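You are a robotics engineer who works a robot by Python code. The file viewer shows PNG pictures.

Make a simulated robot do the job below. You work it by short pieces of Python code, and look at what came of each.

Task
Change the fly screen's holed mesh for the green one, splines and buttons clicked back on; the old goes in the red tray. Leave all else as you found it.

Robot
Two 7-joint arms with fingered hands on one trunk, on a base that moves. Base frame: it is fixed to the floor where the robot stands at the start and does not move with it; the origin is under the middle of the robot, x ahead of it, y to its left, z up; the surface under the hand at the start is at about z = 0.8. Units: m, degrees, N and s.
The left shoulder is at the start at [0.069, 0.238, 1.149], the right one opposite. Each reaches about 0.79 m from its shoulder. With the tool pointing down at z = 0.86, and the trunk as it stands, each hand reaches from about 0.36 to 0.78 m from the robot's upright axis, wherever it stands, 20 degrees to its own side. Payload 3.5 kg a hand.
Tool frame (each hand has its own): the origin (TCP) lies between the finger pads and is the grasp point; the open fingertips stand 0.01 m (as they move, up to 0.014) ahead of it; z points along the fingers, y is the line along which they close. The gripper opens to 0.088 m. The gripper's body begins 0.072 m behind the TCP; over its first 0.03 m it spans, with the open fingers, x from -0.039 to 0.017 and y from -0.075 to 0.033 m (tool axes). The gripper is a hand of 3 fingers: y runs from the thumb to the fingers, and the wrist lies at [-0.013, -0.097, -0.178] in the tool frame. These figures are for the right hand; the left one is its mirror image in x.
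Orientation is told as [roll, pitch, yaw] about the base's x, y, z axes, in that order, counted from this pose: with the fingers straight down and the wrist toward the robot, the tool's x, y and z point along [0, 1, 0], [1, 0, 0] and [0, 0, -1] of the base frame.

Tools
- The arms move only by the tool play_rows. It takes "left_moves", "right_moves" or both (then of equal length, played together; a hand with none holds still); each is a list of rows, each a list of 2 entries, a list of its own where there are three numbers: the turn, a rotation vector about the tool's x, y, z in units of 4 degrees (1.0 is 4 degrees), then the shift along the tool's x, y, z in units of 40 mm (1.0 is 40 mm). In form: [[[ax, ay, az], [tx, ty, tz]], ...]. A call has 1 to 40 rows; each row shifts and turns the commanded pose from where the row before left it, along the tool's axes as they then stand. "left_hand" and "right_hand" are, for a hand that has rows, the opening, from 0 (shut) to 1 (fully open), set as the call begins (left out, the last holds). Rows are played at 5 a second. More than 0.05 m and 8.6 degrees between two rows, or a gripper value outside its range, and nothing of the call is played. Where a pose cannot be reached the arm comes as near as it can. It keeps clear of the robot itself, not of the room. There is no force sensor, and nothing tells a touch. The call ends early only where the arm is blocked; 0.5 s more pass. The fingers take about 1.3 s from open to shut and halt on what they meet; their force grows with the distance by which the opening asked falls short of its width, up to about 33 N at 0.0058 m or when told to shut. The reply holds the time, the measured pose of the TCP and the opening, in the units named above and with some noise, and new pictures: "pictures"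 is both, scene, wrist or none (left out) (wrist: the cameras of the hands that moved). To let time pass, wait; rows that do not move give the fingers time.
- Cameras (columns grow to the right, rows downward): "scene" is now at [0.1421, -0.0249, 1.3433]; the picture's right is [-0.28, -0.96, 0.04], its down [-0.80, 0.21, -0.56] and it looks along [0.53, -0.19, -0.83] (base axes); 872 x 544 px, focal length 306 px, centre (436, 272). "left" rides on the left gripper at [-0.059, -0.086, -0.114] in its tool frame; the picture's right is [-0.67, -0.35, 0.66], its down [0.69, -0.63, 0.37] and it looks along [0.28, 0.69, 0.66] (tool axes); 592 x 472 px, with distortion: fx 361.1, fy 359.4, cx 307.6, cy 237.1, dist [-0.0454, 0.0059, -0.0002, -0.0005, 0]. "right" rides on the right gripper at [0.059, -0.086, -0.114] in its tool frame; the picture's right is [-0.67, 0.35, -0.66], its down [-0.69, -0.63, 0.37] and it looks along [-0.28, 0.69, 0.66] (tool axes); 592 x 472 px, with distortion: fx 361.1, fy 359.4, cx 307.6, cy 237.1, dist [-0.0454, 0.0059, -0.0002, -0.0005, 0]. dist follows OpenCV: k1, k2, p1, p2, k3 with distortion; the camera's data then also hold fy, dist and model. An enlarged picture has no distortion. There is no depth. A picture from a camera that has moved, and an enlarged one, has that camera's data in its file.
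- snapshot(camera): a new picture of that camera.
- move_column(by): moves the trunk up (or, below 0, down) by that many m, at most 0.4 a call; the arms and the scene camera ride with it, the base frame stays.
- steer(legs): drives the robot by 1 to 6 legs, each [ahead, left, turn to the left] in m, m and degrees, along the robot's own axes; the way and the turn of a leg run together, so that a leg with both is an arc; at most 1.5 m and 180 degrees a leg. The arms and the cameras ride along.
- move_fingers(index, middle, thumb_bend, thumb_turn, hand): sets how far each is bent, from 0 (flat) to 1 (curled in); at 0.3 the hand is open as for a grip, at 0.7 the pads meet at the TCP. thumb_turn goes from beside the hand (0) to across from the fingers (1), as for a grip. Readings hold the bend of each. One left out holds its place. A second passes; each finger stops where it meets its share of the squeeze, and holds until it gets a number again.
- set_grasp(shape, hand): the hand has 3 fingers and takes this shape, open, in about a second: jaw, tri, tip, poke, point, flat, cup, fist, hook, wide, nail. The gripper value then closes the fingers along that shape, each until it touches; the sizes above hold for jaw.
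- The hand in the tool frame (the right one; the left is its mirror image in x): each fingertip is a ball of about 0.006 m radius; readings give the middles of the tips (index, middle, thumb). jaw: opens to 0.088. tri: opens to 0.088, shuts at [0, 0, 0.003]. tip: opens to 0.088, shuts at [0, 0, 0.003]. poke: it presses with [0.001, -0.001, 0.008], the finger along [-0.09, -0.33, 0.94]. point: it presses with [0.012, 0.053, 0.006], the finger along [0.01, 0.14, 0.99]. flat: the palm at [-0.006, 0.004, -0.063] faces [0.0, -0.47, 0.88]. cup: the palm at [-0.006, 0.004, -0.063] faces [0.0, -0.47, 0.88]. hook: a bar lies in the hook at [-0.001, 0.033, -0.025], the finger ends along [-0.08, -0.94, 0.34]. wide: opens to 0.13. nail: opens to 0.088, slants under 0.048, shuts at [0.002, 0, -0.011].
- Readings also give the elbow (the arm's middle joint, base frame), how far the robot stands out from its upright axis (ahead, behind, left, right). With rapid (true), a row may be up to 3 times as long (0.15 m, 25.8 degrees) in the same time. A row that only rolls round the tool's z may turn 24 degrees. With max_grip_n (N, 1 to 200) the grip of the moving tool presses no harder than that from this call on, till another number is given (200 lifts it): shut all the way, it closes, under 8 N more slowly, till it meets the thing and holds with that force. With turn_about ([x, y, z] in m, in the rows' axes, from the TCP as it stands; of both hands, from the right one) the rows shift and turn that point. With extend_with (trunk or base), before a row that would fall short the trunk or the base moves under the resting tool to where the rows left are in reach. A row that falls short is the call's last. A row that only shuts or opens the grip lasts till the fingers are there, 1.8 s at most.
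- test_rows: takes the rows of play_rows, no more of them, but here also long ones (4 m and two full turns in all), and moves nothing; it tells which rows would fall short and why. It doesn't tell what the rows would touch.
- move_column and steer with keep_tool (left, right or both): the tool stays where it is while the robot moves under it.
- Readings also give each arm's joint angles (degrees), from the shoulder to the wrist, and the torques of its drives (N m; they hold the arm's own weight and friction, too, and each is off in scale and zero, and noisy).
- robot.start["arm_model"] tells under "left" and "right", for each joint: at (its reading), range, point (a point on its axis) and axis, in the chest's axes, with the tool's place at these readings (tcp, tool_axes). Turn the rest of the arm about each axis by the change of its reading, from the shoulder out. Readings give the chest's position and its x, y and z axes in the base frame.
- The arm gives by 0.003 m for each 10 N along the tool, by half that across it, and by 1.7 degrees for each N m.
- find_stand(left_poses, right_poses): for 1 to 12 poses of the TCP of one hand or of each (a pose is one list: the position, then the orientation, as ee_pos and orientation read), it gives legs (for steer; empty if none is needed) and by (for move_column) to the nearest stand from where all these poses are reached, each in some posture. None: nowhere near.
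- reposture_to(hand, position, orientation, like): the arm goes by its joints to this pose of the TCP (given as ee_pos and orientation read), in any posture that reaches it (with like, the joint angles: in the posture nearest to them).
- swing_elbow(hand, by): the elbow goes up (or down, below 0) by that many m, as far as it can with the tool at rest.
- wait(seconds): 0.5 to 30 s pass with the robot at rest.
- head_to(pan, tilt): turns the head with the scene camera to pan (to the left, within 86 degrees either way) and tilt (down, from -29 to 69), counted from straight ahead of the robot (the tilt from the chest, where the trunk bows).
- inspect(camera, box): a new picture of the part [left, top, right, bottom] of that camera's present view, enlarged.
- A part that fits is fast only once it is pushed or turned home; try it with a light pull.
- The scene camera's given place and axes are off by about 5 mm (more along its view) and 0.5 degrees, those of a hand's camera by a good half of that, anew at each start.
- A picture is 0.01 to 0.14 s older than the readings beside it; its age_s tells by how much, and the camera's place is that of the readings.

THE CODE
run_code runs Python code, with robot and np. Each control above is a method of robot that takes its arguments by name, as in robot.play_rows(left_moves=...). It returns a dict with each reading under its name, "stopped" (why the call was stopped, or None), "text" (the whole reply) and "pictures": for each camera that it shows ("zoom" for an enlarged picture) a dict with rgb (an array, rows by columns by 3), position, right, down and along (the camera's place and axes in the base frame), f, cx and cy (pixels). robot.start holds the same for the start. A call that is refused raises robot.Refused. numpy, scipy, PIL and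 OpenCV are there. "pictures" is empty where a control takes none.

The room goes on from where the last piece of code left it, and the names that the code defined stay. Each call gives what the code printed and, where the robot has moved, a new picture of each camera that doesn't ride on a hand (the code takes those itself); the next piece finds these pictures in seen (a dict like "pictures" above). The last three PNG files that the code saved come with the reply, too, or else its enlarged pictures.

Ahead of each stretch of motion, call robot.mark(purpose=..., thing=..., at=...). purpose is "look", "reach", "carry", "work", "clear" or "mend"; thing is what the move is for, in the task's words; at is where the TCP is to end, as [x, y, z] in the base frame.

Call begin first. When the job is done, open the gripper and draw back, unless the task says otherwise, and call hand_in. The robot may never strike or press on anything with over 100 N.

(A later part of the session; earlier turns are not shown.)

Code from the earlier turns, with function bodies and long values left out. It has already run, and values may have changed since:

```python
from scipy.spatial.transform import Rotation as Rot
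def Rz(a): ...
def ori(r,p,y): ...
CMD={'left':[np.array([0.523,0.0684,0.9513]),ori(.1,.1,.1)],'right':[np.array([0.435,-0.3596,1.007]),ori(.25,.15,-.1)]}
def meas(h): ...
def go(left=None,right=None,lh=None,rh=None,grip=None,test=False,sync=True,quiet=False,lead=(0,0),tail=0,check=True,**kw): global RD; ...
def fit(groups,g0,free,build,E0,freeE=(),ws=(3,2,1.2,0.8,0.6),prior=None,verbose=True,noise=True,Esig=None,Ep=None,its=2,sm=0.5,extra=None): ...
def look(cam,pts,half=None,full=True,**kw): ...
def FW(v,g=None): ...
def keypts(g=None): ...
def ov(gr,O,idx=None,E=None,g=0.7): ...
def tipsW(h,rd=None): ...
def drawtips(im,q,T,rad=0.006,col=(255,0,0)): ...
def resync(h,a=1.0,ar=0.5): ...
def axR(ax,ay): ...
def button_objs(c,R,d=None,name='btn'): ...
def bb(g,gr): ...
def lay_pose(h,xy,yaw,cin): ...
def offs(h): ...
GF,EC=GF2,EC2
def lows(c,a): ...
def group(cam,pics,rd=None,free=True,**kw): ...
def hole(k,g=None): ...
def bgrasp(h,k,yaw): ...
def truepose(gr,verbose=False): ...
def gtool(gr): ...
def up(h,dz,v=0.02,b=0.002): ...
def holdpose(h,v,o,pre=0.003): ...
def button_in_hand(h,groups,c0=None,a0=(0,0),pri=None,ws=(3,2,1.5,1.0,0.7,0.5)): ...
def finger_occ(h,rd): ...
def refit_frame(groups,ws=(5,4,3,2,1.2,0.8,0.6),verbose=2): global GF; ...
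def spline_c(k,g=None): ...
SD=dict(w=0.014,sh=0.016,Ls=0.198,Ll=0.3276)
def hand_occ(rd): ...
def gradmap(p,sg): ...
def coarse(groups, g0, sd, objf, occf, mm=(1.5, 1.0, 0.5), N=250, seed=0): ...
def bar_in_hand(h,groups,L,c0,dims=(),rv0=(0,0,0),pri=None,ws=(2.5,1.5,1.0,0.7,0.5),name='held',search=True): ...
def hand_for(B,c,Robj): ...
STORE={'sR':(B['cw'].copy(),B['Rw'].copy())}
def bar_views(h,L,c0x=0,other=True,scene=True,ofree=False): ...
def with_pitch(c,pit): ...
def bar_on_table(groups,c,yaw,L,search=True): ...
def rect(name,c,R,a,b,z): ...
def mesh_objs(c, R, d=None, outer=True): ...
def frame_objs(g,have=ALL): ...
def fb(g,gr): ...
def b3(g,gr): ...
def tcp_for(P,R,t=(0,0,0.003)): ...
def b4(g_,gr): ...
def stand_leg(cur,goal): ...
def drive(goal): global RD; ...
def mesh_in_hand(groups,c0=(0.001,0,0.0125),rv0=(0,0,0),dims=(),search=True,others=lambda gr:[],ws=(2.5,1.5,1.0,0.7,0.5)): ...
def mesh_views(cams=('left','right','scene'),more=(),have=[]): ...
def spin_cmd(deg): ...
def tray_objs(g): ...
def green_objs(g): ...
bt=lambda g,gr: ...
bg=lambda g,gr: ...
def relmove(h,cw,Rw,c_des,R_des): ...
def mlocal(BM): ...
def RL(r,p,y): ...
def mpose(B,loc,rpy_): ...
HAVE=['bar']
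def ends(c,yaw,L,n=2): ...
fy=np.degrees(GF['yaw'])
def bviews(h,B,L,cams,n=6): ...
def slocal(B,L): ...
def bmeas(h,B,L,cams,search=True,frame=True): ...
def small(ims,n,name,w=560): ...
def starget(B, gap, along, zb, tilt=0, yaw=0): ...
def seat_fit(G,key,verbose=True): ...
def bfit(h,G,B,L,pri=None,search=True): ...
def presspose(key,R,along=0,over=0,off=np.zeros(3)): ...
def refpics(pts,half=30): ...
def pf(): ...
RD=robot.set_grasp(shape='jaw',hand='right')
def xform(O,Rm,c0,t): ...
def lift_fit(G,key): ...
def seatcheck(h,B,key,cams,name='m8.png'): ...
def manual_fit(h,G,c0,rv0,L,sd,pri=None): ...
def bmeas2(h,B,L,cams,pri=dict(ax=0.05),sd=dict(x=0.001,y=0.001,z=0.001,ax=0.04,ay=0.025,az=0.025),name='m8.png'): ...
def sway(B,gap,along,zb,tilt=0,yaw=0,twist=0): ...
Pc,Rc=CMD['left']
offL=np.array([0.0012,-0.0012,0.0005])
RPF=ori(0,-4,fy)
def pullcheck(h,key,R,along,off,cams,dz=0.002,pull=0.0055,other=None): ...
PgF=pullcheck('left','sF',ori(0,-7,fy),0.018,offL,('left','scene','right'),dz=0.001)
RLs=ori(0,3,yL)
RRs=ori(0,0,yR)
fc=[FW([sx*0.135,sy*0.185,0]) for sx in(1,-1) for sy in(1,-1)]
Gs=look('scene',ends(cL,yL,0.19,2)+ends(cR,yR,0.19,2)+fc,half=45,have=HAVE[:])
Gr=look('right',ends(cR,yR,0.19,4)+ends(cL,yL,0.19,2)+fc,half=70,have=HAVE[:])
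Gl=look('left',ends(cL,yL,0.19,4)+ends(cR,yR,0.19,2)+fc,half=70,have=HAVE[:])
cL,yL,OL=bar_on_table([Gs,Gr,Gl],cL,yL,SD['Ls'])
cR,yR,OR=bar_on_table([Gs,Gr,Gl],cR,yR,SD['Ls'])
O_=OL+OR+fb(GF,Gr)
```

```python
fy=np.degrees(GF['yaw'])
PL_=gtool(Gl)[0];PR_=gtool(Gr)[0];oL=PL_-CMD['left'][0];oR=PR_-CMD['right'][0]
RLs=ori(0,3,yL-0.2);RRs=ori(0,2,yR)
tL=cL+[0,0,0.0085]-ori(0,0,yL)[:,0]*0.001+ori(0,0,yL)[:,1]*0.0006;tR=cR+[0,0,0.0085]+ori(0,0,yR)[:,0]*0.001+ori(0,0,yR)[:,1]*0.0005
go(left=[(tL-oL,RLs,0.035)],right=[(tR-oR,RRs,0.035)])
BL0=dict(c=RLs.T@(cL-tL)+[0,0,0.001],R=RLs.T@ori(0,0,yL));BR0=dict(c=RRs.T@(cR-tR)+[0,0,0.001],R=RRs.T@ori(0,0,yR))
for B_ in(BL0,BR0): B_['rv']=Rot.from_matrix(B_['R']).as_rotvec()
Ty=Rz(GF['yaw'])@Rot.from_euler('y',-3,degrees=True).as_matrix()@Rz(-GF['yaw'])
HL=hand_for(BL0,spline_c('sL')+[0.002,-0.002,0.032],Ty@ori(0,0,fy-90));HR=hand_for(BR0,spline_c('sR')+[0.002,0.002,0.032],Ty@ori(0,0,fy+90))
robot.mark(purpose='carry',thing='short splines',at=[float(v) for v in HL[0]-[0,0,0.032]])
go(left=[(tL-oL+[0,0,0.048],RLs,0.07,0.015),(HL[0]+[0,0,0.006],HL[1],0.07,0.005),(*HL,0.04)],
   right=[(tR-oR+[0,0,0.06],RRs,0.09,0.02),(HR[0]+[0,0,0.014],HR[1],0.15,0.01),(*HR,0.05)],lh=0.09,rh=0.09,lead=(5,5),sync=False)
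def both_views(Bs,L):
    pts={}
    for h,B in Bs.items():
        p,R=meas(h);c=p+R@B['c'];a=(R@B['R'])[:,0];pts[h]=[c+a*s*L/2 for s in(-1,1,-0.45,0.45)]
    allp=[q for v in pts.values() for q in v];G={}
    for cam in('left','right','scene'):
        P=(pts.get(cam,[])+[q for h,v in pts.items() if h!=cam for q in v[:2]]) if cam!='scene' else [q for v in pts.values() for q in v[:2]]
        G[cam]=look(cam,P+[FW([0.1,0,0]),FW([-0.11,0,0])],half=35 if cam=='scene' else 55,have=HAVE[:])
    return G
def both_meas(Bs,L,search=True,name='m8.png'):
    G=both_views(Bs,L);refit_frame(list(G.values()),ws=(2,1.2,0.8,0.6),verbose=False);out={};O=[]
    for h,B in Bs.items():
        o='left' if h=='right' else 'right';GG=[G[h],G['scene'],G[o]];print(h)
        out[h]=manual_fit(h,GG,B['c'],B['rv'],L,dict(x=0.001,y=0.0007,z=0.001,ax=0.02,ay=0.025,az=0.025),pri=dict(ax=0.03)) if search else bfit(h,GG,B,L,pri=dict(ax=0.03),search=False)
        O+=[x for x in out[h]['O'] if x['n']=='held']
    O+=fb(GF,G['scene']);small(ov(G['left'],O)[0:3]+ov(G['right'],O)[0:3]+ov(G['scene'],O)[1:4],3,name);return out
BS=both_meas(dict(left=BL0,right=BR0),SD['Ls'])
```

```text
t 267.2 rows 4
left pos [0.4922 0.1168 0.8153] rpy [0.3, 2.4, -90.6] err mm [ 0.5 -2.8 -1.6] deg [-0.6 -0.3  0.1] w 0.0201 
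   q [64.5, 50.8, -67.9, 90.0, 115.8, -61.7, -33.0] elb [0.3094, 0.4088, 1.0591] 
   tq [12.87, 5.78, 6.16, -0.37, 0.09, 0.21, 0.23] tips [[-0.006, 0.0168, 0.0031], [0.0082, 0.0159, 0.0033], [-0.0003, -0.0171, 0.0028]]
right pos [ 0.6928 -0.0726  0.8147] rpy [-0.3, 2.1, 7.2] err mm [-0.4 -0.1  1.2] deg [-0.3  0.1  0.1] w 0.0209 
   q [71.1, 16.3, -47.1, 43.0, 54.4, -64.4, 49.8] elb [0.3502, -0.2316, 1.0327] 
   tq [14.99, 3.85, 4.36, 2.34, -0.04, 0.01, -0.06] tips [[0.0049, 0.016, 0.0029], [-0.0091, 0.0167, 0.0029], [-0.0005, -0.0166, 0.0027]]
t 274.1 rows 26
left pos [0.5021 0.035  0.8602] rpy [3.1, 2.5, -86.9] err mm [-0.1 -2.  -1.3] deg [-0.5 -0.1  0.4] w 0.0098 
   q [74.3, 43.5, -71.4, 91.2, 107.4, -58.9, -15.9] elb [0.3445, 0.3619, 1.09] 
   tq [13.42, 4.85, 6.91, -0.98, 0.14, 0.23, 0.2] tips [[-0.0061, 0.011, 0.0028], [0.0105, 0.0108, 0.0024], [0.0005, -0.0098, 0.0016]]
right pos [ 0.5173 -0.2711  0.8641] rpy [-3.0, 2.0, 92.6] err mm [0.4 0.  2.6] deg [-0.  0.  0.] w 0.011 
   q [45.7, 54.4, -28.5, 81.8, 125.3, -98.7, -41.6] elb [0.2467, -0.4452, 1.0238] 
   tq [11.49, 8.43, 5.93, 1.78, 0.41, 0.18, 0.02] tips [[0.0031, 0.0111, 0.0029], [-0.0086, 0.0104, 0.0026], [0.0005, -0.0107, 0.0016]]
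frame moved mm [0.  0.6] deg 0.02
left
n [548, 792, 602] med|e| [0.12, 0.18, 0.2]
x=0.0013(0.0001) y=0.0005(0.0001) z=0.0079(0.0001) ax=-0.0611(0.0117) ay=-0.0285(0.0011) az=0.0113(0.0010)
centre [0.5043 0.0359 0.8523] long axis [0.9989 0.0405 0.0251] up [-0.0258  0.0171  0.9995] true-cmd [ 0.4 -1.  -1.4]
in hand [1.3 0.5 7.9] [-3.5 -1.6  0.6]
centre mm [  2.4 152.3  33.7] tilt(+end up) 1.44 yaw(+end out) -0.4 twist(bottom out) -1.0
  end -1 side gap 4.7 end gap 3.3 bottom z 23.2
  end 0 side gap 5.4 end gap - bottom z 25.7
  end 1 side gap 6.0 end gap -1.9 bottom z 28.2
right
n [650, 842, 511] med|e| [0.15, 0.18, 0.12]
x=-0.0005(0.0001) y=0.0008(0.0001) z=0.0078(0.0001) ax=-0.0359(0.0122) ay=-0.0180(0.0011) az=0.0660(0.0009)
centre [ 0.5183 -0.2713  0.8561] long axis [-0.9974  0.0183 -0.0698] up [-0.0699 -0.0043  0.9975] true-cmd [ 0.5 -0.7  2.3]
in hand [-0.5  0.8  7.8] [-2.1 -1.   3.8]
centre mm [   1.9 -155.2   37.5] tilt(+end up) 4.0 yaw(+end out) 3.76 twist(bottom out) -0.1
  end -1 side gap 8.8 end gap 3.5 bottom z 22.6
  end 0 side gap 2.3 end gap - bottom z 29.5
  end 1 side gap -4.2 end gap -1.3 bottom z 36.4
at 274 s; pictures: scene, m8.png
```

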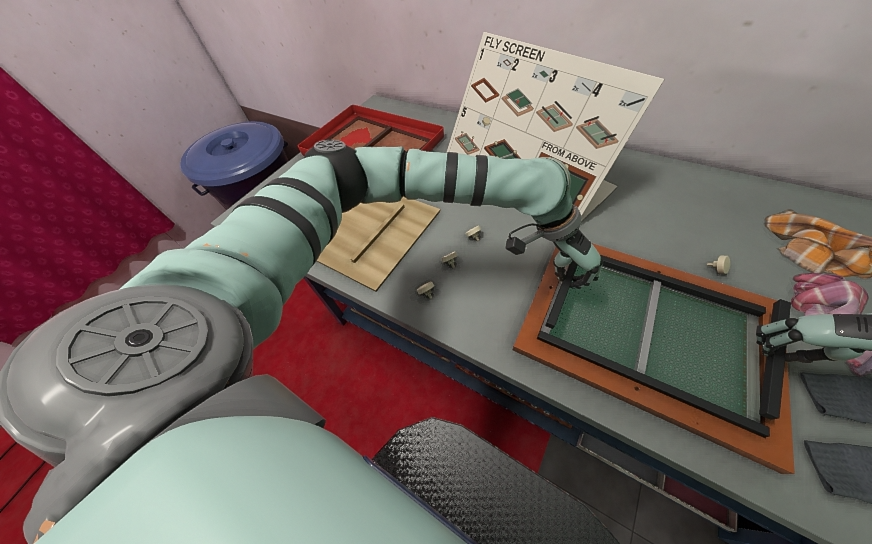

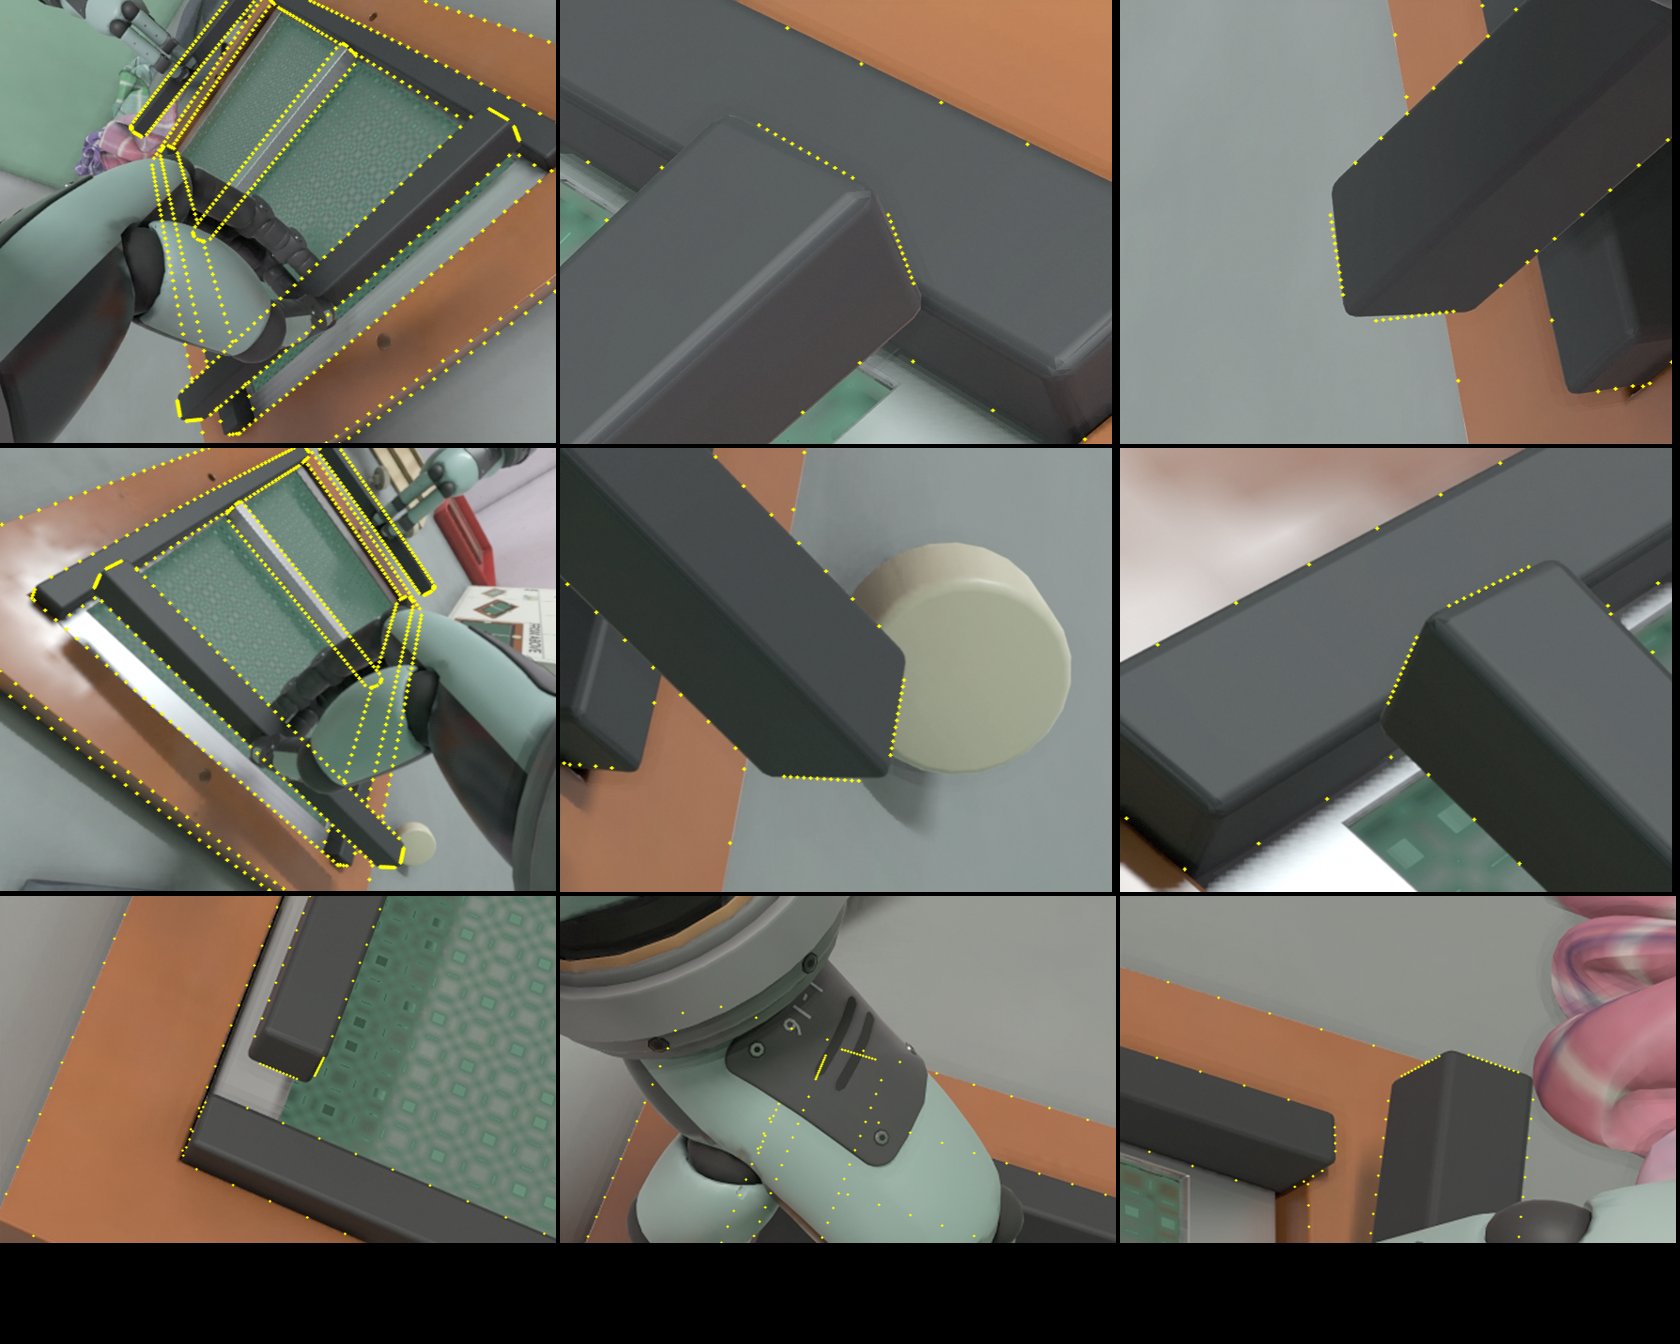

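```python
W={h:[(*sway(B,3,2.6,19,tilt=4.3,yaw=0),0.05,0.003),(*sway(B,2.5,2.0,12.0,tilt=5,yaw=0),0.03)] for h,B in BS.items()}
go(**W)
BS=both_meas(BS,SD['Ls'])
```

```text
t 275.4 rows 4
left pos [0.5005 0.0376 0.8475] rpy [6.3, 3.5, -86.5] err mm [ 0.1 -1.8 -0.2] deg [-0.5  0.2  0.2] w 0.0102 
   q [73.2, 43.8, -72.8, 93.8, 99.9, -56.3, -13.0] elb [0.3387, 0.3672, 1.0781] 
   tq [13.81, 3.88, 6.77, -0.73, 0.1, 0.2, 0.13] tips [[-0.0057, 0.0096, 0.0033], [0.009, 0.0106, 0.0035], [0.0004, -0.0108, 0.0017]]
right pos [ 0.5161 -0.2711  0.8456] rpy [-4.1, 2.5, 96.4] err mm [-0.2 -0.1  1.6] deg [-0.1 -0.1  0.1] w 0.0106 
   q [44.9, 52.6, -28.7, 79.9, 124.2, -99.4, -46.9] elb [0.2464, -0.4393, 1.0168] 
   tq [11.25, 8.15, 5.92, 1.52, 0.49, 0.05, 0.03] tips [[0.0043, 0.0096, 0.0031], [-0.0095, 0.0119, 0.002], [-0.0009, -0.0094, 0.0018]]
frame moved mm [0.1 0.2] deg -0.05
left
n [503, 775, 563] med|e| [0.12, 0.2, 0.23]
x=0.0008(0.0001) y=0.0004(0.0001) z=0.0080(0.0001) ax=-0.0622(0.0131) ay=-0.0021(0.0012) az=0.0189(0.0011)
centre [0.5021 0.0385 0.8389] long axis [0.9936 0.0347 0.1076] up [-0.1075 -0.007   0.9942] true-cmd [-0.  -1.1 -0.9]
in hand [0.8 0.4 8. ] [-3.6 -0.1  1.1]
centre mm [  0.1 154.8  20.3] tilt(+end up) 6.17 yaw(+end out) -0.67 twist(bottom out) 0.1
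  end -1 side gap 1.5 end gap 2.1 bottom z 1.7
  end 0 side gap 2.6 end gap - bottom z 12.3
  end 1 side gap 3.8 end gap 0.3 bottom z 23.0
right
n [602, 840, 463] med|e| [0.18, 0.2, 0.12]
x=-0.0003(0.0001) y=0.0006(0.0001) z=0.0077(0.0001) ax=-0.0491(0.0123) ay=0.0220(0.0011) az=-0.0559(0.0010)
centre [ 0.5176 -0.2716  0.8375] long axis [-0.984  -0.1713 -0.0486] up [-0.0475 -0.0105  0.9988] true-cmd [ 0.5 -1.   1.2]
in hand [-0.3  0.6  7.7] [-2.8  1.3 -3.2]
centre mm [   1.1 -155.7   18.9] tilt(+end up) 2.79 yaw(+end out) -7.18 twist(bottom out) -0.5
  end -1 side gap -10.5 end gap 3.0 bottom z 6.1
  end 0 side gap 1.9 end gap - bottom z 10.9
  end 1 side gap 14.3 end gap 0.0 bottom z 15.7
at 275 s; pictures: scene, m8.png
```

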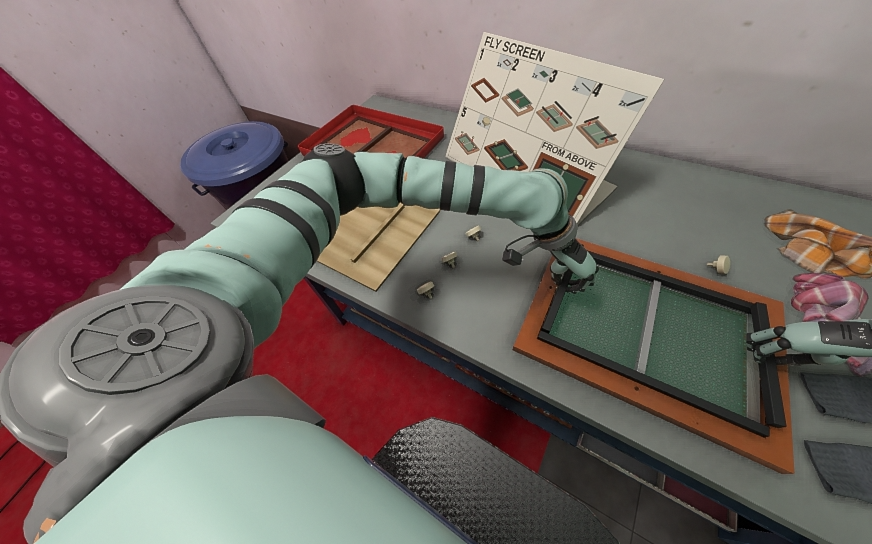

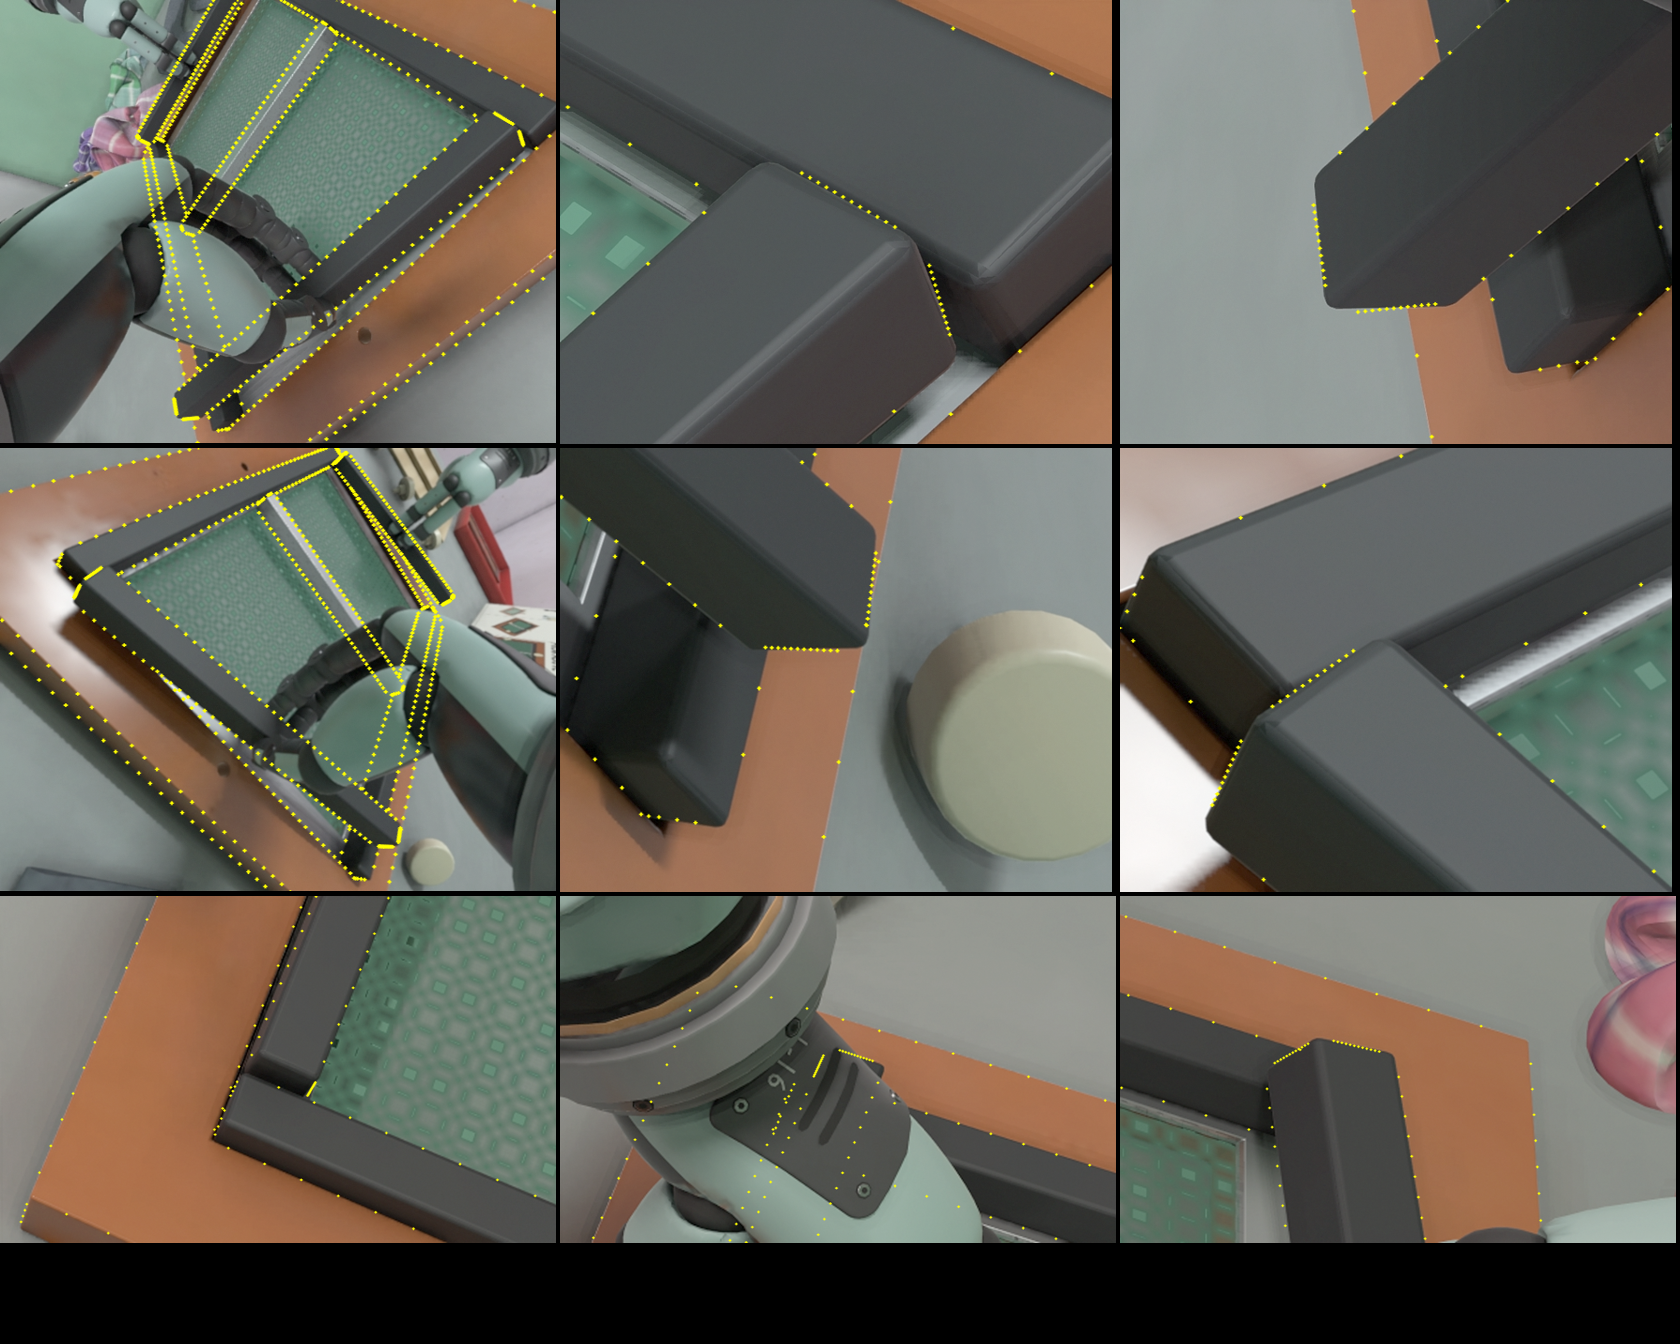

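```python
def withrv(B,rv):
    B=dict(B);B['rv']=list(rv);B['R']=Rot.from_rotvec(rv).as_matrix();B['Rw']=B['tool'][1]@B['R'];return B
BSm=dict(left=withrv(BS['left'],[-0.06,-0.012,0.012]),right=withrv(BS['right'],[-0.043,0.005,-0.005]))
W={}
for h,g in(('left',4.5),('right',8.5)):
    B=BSm[h];W[h]=[(*sway(B,g,0.8,11.5,tilt=5,yaw=0),0.03,0.0005),(*sway(B,g,-0.8,10,tilt=4.8,yaw=0),0.015,0.0004),(*sway(B,g,-0.9,3.5,tilt=2.2,yaw=0),0.025,0.0005),(*sway(B,g,-0.3,-4.3,tilt=0,yaw=0),0.025)]
go(**W)
BS=both_meas(BSm,SD['Ls'])
```

```text
t 277.8 rows 10
left pos [0.5008 0.037  0.8314] rpy [1.4, 3.5, -86.8] err mm [-0.2 -0.7  0.2] deg [-0.3 -0.5 -0. ] w 0.0099 
   q [72.1, 41.1, -72.3, 87.6, 107.0, -58.6, -17.9] elb [0.343, 0.3566, 1.07] 
   tq [13.6, 4.64, 6.63, -0.3, 0.03, 0.18, 0.24] tips [[-0.0047, 0.0111, 0.0036], [0.0094, 0.0109, 0.0031], [0.0001, -0.0112, 0.0028]]
right pos [ 0.5156 -0.2642  0.8292] rpy [-0.2, 2.4, 92.2] err mm [0.6 0.1 0.3] deg [-0.  -0.1  0. ] w 0.0106 
   q [45.4, 51.0, -30.5, 77.5, 123.0, -98.0, -42.9] elb [0.2521, -0.4303, 1.011] 
   tq [11.24, 8.47, 5.74, 1.68, 0.38, 0.05, -0.01] tips [[0.0043, 0.0096, 0.0031], [-0.0095, 0.0119, 0.002], [0.0002, -0.0098, 0.0018]]
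frame moved mm [-0.3  0.1] deg 0.01
left
n [478, 788, 511] med|e| [0.08, 0.19, 0.17]
x=0.0011(0.0001) y=0.0002(0.0001) z=0.0082(0.0001) ax=-0.0525(0.0129) ay=-0.0096(0.0014) az=0.0082(0.0011)
centre [0.5022 0.0373 0.8222] long axis [0.9988 0.0466 0.0135] up [-0.0132 -0.008   0.9999] true-cmd [ 0.  -0.7 -0.9]
in hand [1.1 0.2 8.2] [-3.  -0.6  0.5]
centre mm [  0.5 153.5   3.6] tilt(+end up) 0.77 yaw(+end out) -0.01 twist(bottom out) 0.4
  end -1 side gap 3.9 end gap 1.2 bottom z -5.8
  end 0 side gap 3.9 end gap - bottom z -4.4
  end 1 side gap 3.9 end gap 0.1 bottom z -3.1
right
n [584, 836, 399] med|e| [0.13, 0.18, 0.12]
x=-0.0002(0.0001) y=0.0006(0.0001) z=0.0077(0.0001) ax=-0.0221(0.0133) ay=0.0144(0.0012) az=-0.0388(0.0010)
centre [ 0.5161 -0.2648  0.8222] long axis [-0.9971 -0.0757  0.0118] up [0.0103 0.0196 0.9998] true-cmd [ 0.9 -0.8  1. ]
in hand [-0.2  0.6  7.7] [-1.3  0.8 -2.2]
centre mm [   0.2 -148.9    3.6] tilt(+end up) -0.68 yaw(+end out) -1.65 twist(bottom out) 1.1
  end -1 side gap 5.6 end gap 0.8 bottom z -3.2
  end 0 side gap 8.4 end gap - bottom z -4.4
  end 1 side gap 11.3 end gap 0.6 bottom z -5.6
at 278 s; pictures: scene, m8.png
```

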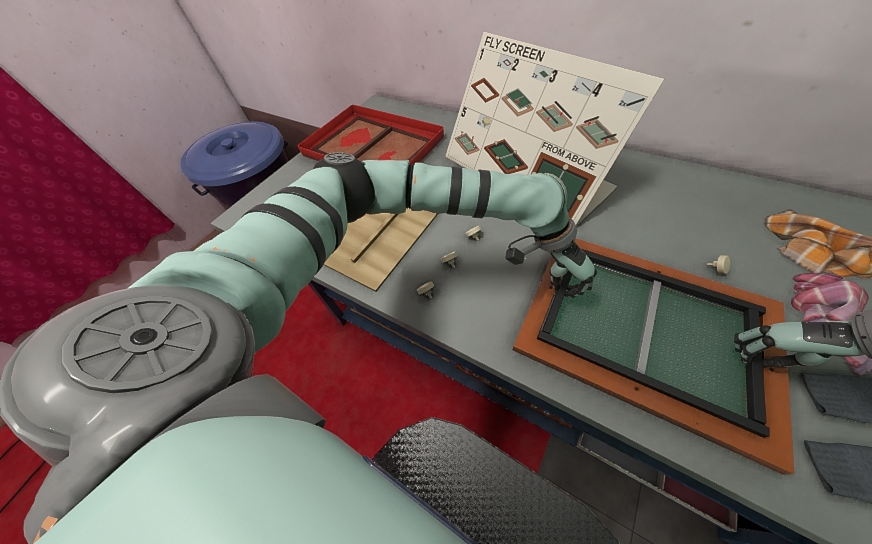

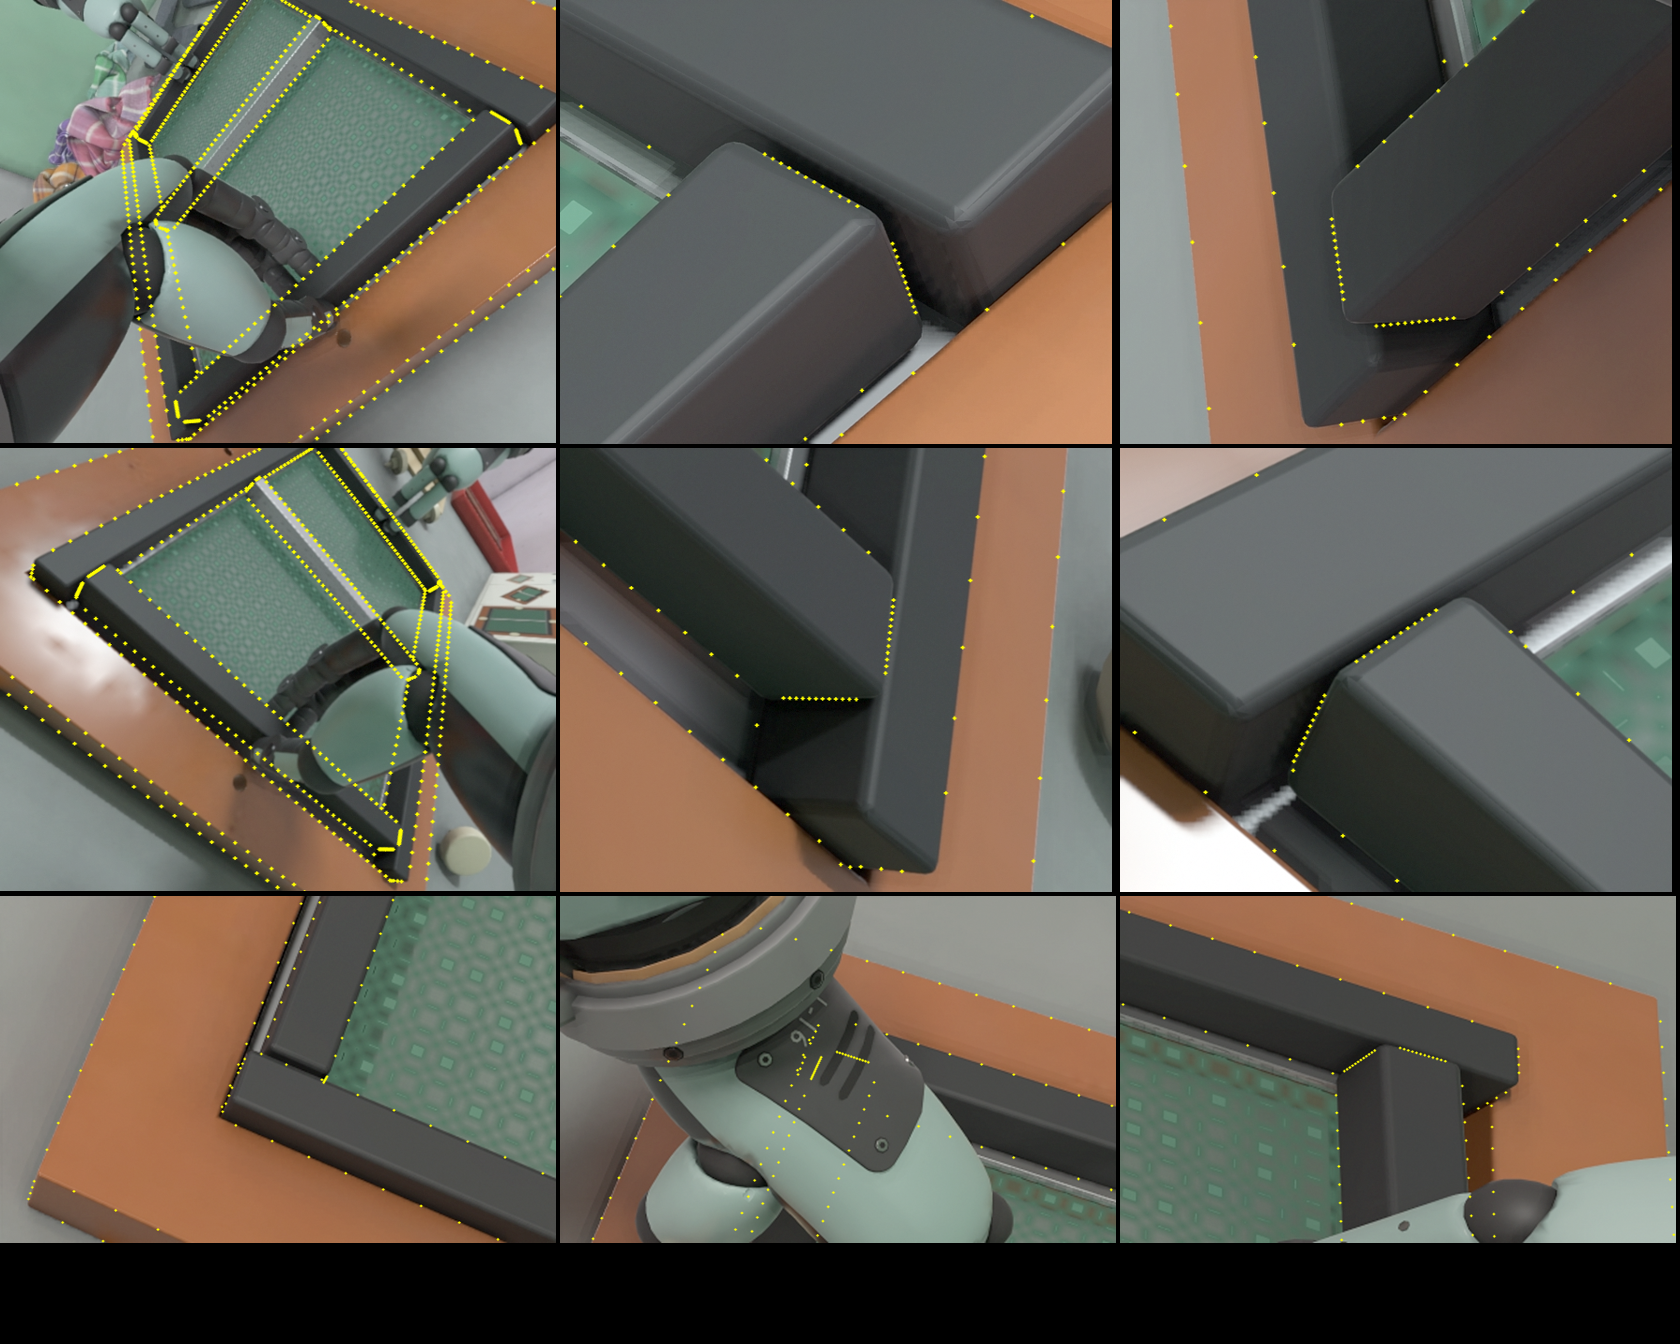

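```python
W={h:[(*sway(B,0.3,0,-4.6,tilt=0,yaw=0 if h=='left' else -0.7),0.014,0.0003),(*sway(B,0.1,0,-5.8,tilt=0,yaw=0 if h=='left' else -0.7),0.008)] for h,B in BS.items()}
go(**W)
KEY=dict(left='sL',right='sR');OFFS=dict(left=np.array([0.0002,-0.0008,-0.0009]),right=np.array([0.0007,-0.0008,0.001]))
RPs=dict(left=ori(0,1,fy-90),right=ori(0,1,fy+90))
robot.mark(purpose='work',thing='short splines',at=[float(v) for v in spline_c('sL')+[0,0,0.017]])
go(**{h:[(CMD[h][0]+[0,0,0.008],CMD[h][1],0.04,0.003),(presspose(KEY[h],RPs[h],0,-0.005,OFFS[h]),RPs[h],0.04)] for h in KEY},lh=0.2,rh=0.2,lead=(2,2))
def two_seat(name='m8.png'):
    G=both_views({h:dict(c=meas(h)[1].T@(spline_c(KEY[h])-meas(h)[0]),R=np.eye(3)) for h in KEY},SD['Ls']);GG=list(G.values())
    refit_frame(GG,ws=(2,1.2,0.8,0.6),verbose=False)
    for h in KEY:
        seat_fit(GG,KEY[h]);p,R=gtool(G[h]);print(h,'true-cmd',np.round((p-CMD[h][0])*1000,1),'tcp over rim',round((p-FW([0,0,0]))[2]*1000,1))
    O=frame_objs(GF,list(set(HAVE+['sL','sR'])));small(ov(G['left'],O)[1:4]+ov(G['right'],O)[1:4]+ov(G['scene'],O)[1:5:3]+ov(G['scene'],O)[3:4],3,name);return G
G=two_seat()
```

```text
t 279.0 rows 4
left pos [0.5009 0.0401 0.8301] rpy [0.4, 2.9, -86.5] err mm [ 0.5 -1.5  0.2] deg [-0.5 -0.3  0.3] w 0.0092 
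   q [71.6, 41.4, -71.9, 87.1, 108.5, -58.8, -18.7] elb [0.3369, 0.3576, 1.0679] 
   tq [12.98, 4.75, 6.33, -0.89, 0.03, -0.01, 0.19] tips [[-0.0056, 0.0114, 0.0028], [0.0085, 0.0111, 0.0031], [0.0004, -0.0109, 0.0018]]
right pos [ 0.5162 -0.2728  0.8298] rpy [-0.6, 1.5, 91.3] err mm [1.  0.1 2.3] deg [-0.2  0.2  0.1] w 0.0106 
   q [44.4, 51.5, -29.4, 77.0, 123.6, -97.5, -44.3] elb [0.2466, -0.4312, 1.0115] 
   tq [11.13, 9.08, 5.43, 1.51, 0.29, -0.05, -0.01] tips [[0.0043, 0.0096, 0.0031], [-0.0095, 0.0119, 0.002], [0.0002, -0.0098, 0.0018]]
t 281.1 rows 5
left pos [0.5028 0.0399 0.8433] rpy [0.2, 0.4, -87.1] err mm [ 1.4 -1.5  0.3] deg [-0.6 -0.2  0.2] w 0.0166 
   q [71.1, 42.7, -69.9, 88.0, 110.9, -58.8, -21.0] elb [0.3377, 0.3662, 1.0671] 
   tq [13.2, 4.85, 6.42, -0.53, 0.14, 0.23, 0.23] tips [[-0.0056, 0.0137, 0.0031], [0.0087, 0.0143, 0.0026], [0.0001, -0.0147, 0.0023]]
right pos [ 0.5167 -0.2715  0.8426] rpy [0.0, 1.4, 92.7] err mm [1.1 0.4 1.5] deg [-0.4 -0.  -0. ] w 0.0173 
   q [46.1, 52.2, -30.0, 76.8, 126.1, -99.9, -43.2] elb [0.2519, -0.4356, 1.0182] 
   tq [11.37, 7.87, 5.84, 1.57, 0.47, -0.01, 0.01] tips [[0.0055, 0.0156, 0.0037], [-0.0083, 0.0149, 0.0039], [-0.0006, -0.015, 0.0019]]
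frame moved mm [ 0.  -0.1] deg -0.04
sL off seat mm: along 0.1 side 0.2 up 1.0; ends up 0.8 1.2
left true-cmd [ 0.7 -1.  -0.5] tcp over rim 23.8
sR off seat mm: along -0.1 side 0.5 up 0.5; ends up -0.3 1.3
right true-cmd [ 1.1 -0.8  0.7] tcp over rim 23.2
at 281 s; pictures: scene, m8.png
```

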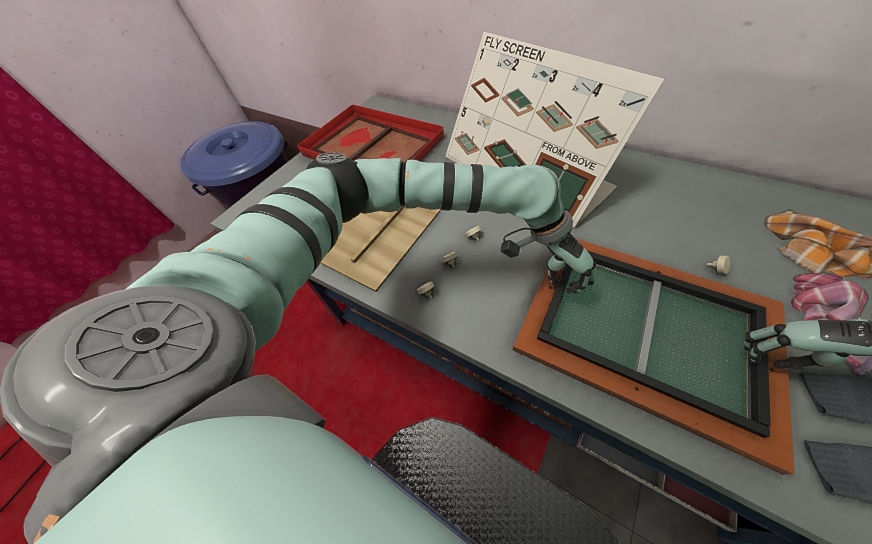

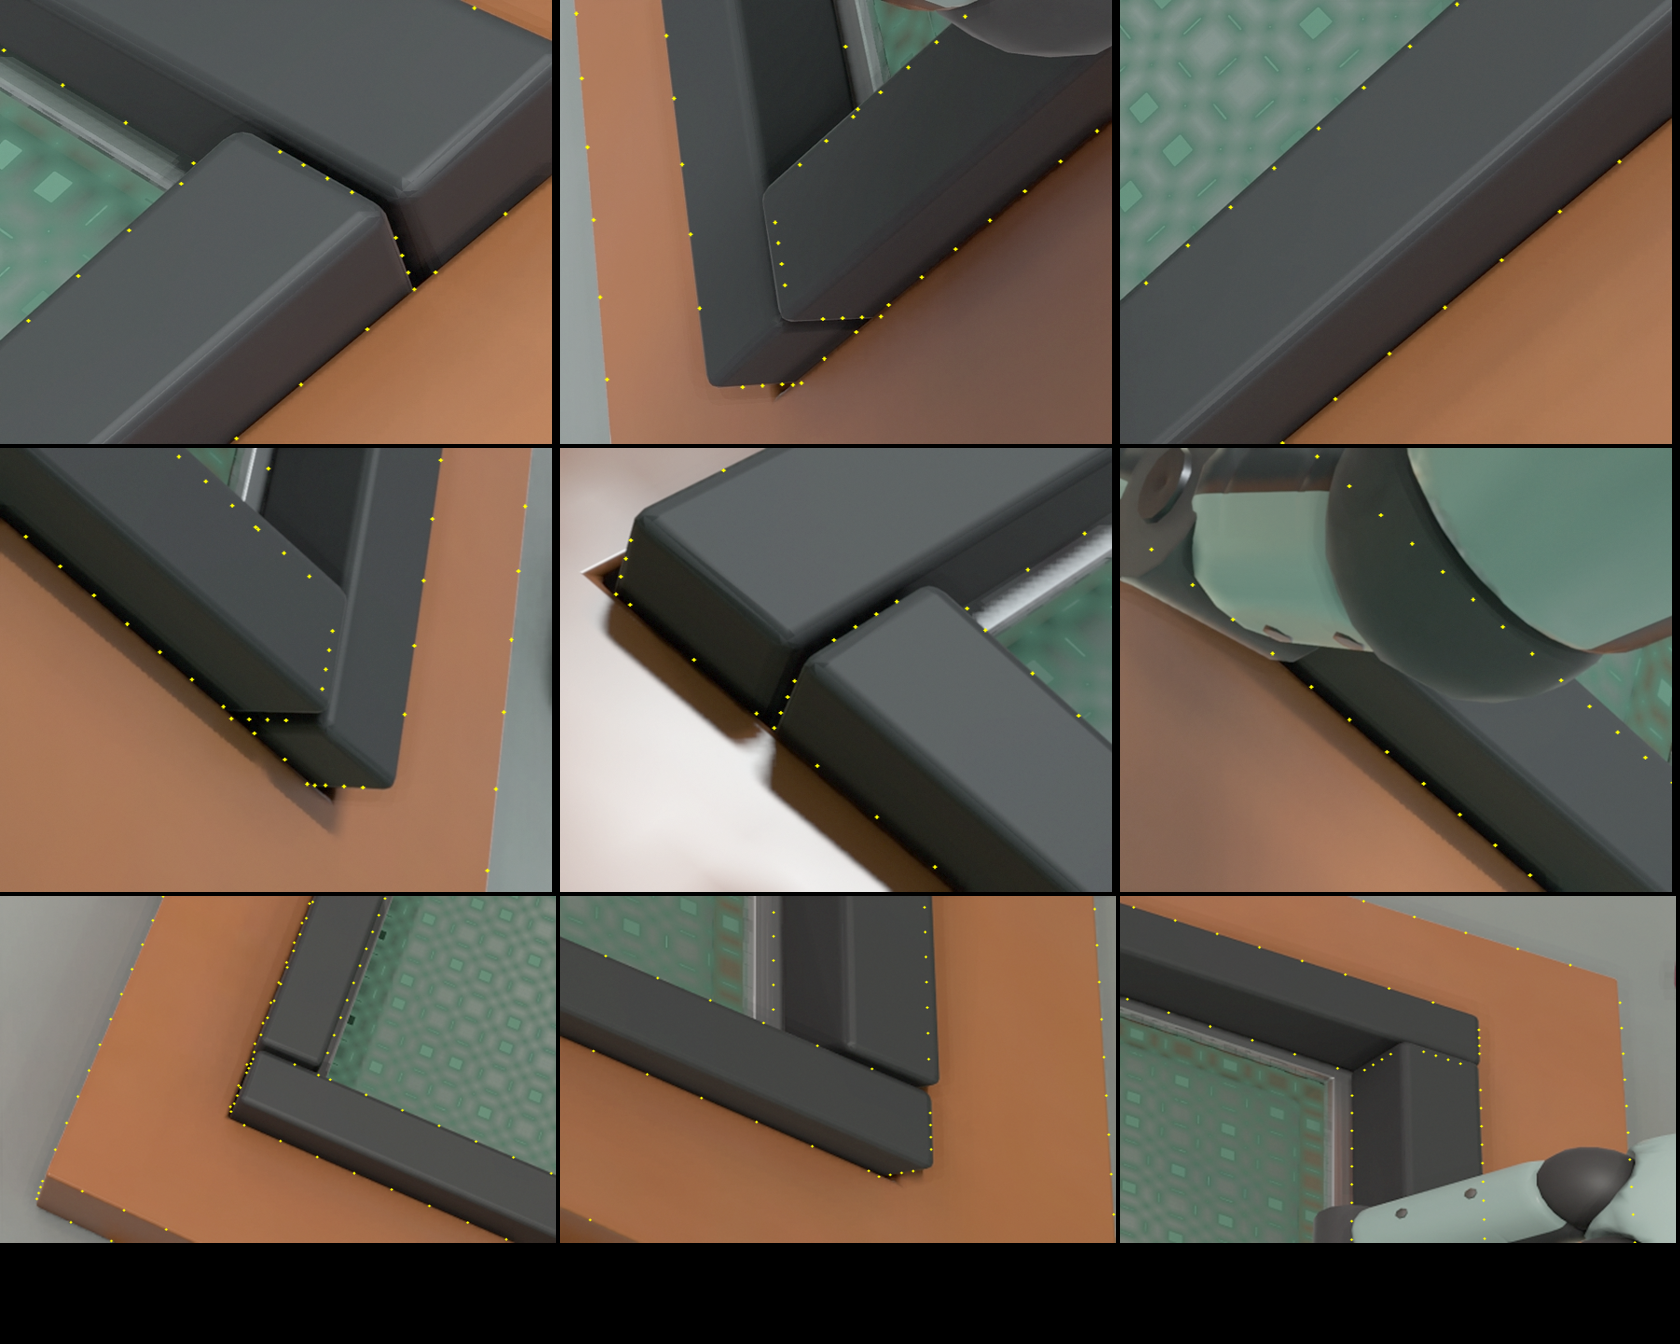

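```python
go(**{h:[(presspose(KEY[h],RPs[h],0,0.0,OFFS[h]),RPs[h],0.015,0.001),(presspose(KEY[h],RPs[h],0,0.009,OFFS[h]),RPs[h],0.015)] for h in KEY},lh=0.02,rh=0.02,lead=(2,2))
G=two_seat()
```

```text
t 283.8 rows 7
left pos [0.5001 0.0395 0.838 ] rpy [0.5, 0.0, -86.9] err mm [-1.4 -1.8  9. ] deg [-1.  -0.5  0.4] w 0.0032 
   q [70.1, 41.6, -69.7, 86.3, 110.6, -58.2, -22.6] elb [0.3365, 0.3588, 1.0639] 
   tq [5.0, 4.89, -1.09, -2.87, -1.03, -1.9, 0.02] tips [[-0.0049, 0.0057, 0.0031], [0.0093, 0.006, 0.002], [0.0006, -0.0081, 0.0018]]
right pos [ 0.5159 -0.2704  0.8373] rpy [-0.3, 1.0, 92.5] err mm [ 0.4  1.5 10.2] deg [ 0.  -0.3 -0.2] w 0.0034 
   q [46.0, 51.1, -29.9, 75.1, 125.6, -99.5, -44.6] elb [0.2535, -0.4349, 1.0145] 
   tq [3.1, 5.32, -0.32, -1.68, -1.54, -1.03, -0.28] tips [[0.0048, 0.0055, 0.0025], [-0.0087, 0.0052, 0.0016], [-0.0014, -0.0067, 0.0018]]
frame moved mm [ 0.3 -0.6] deg 0.05
sL off seat mm: along 0.0 side -0.1 up 0.1; ends up -0.1 0.2
left true-cmd [-0.2 -2.3  7.7] tcp over rim 18.1
sR off seat mm: along -0.0 side 0.4 up 0.1; ends up 0.1 0.1
right true-cmd [ 0.3  1.1 10.4] tcp over rim 18.9
at 284 s; pictures: scene, m8.png
```

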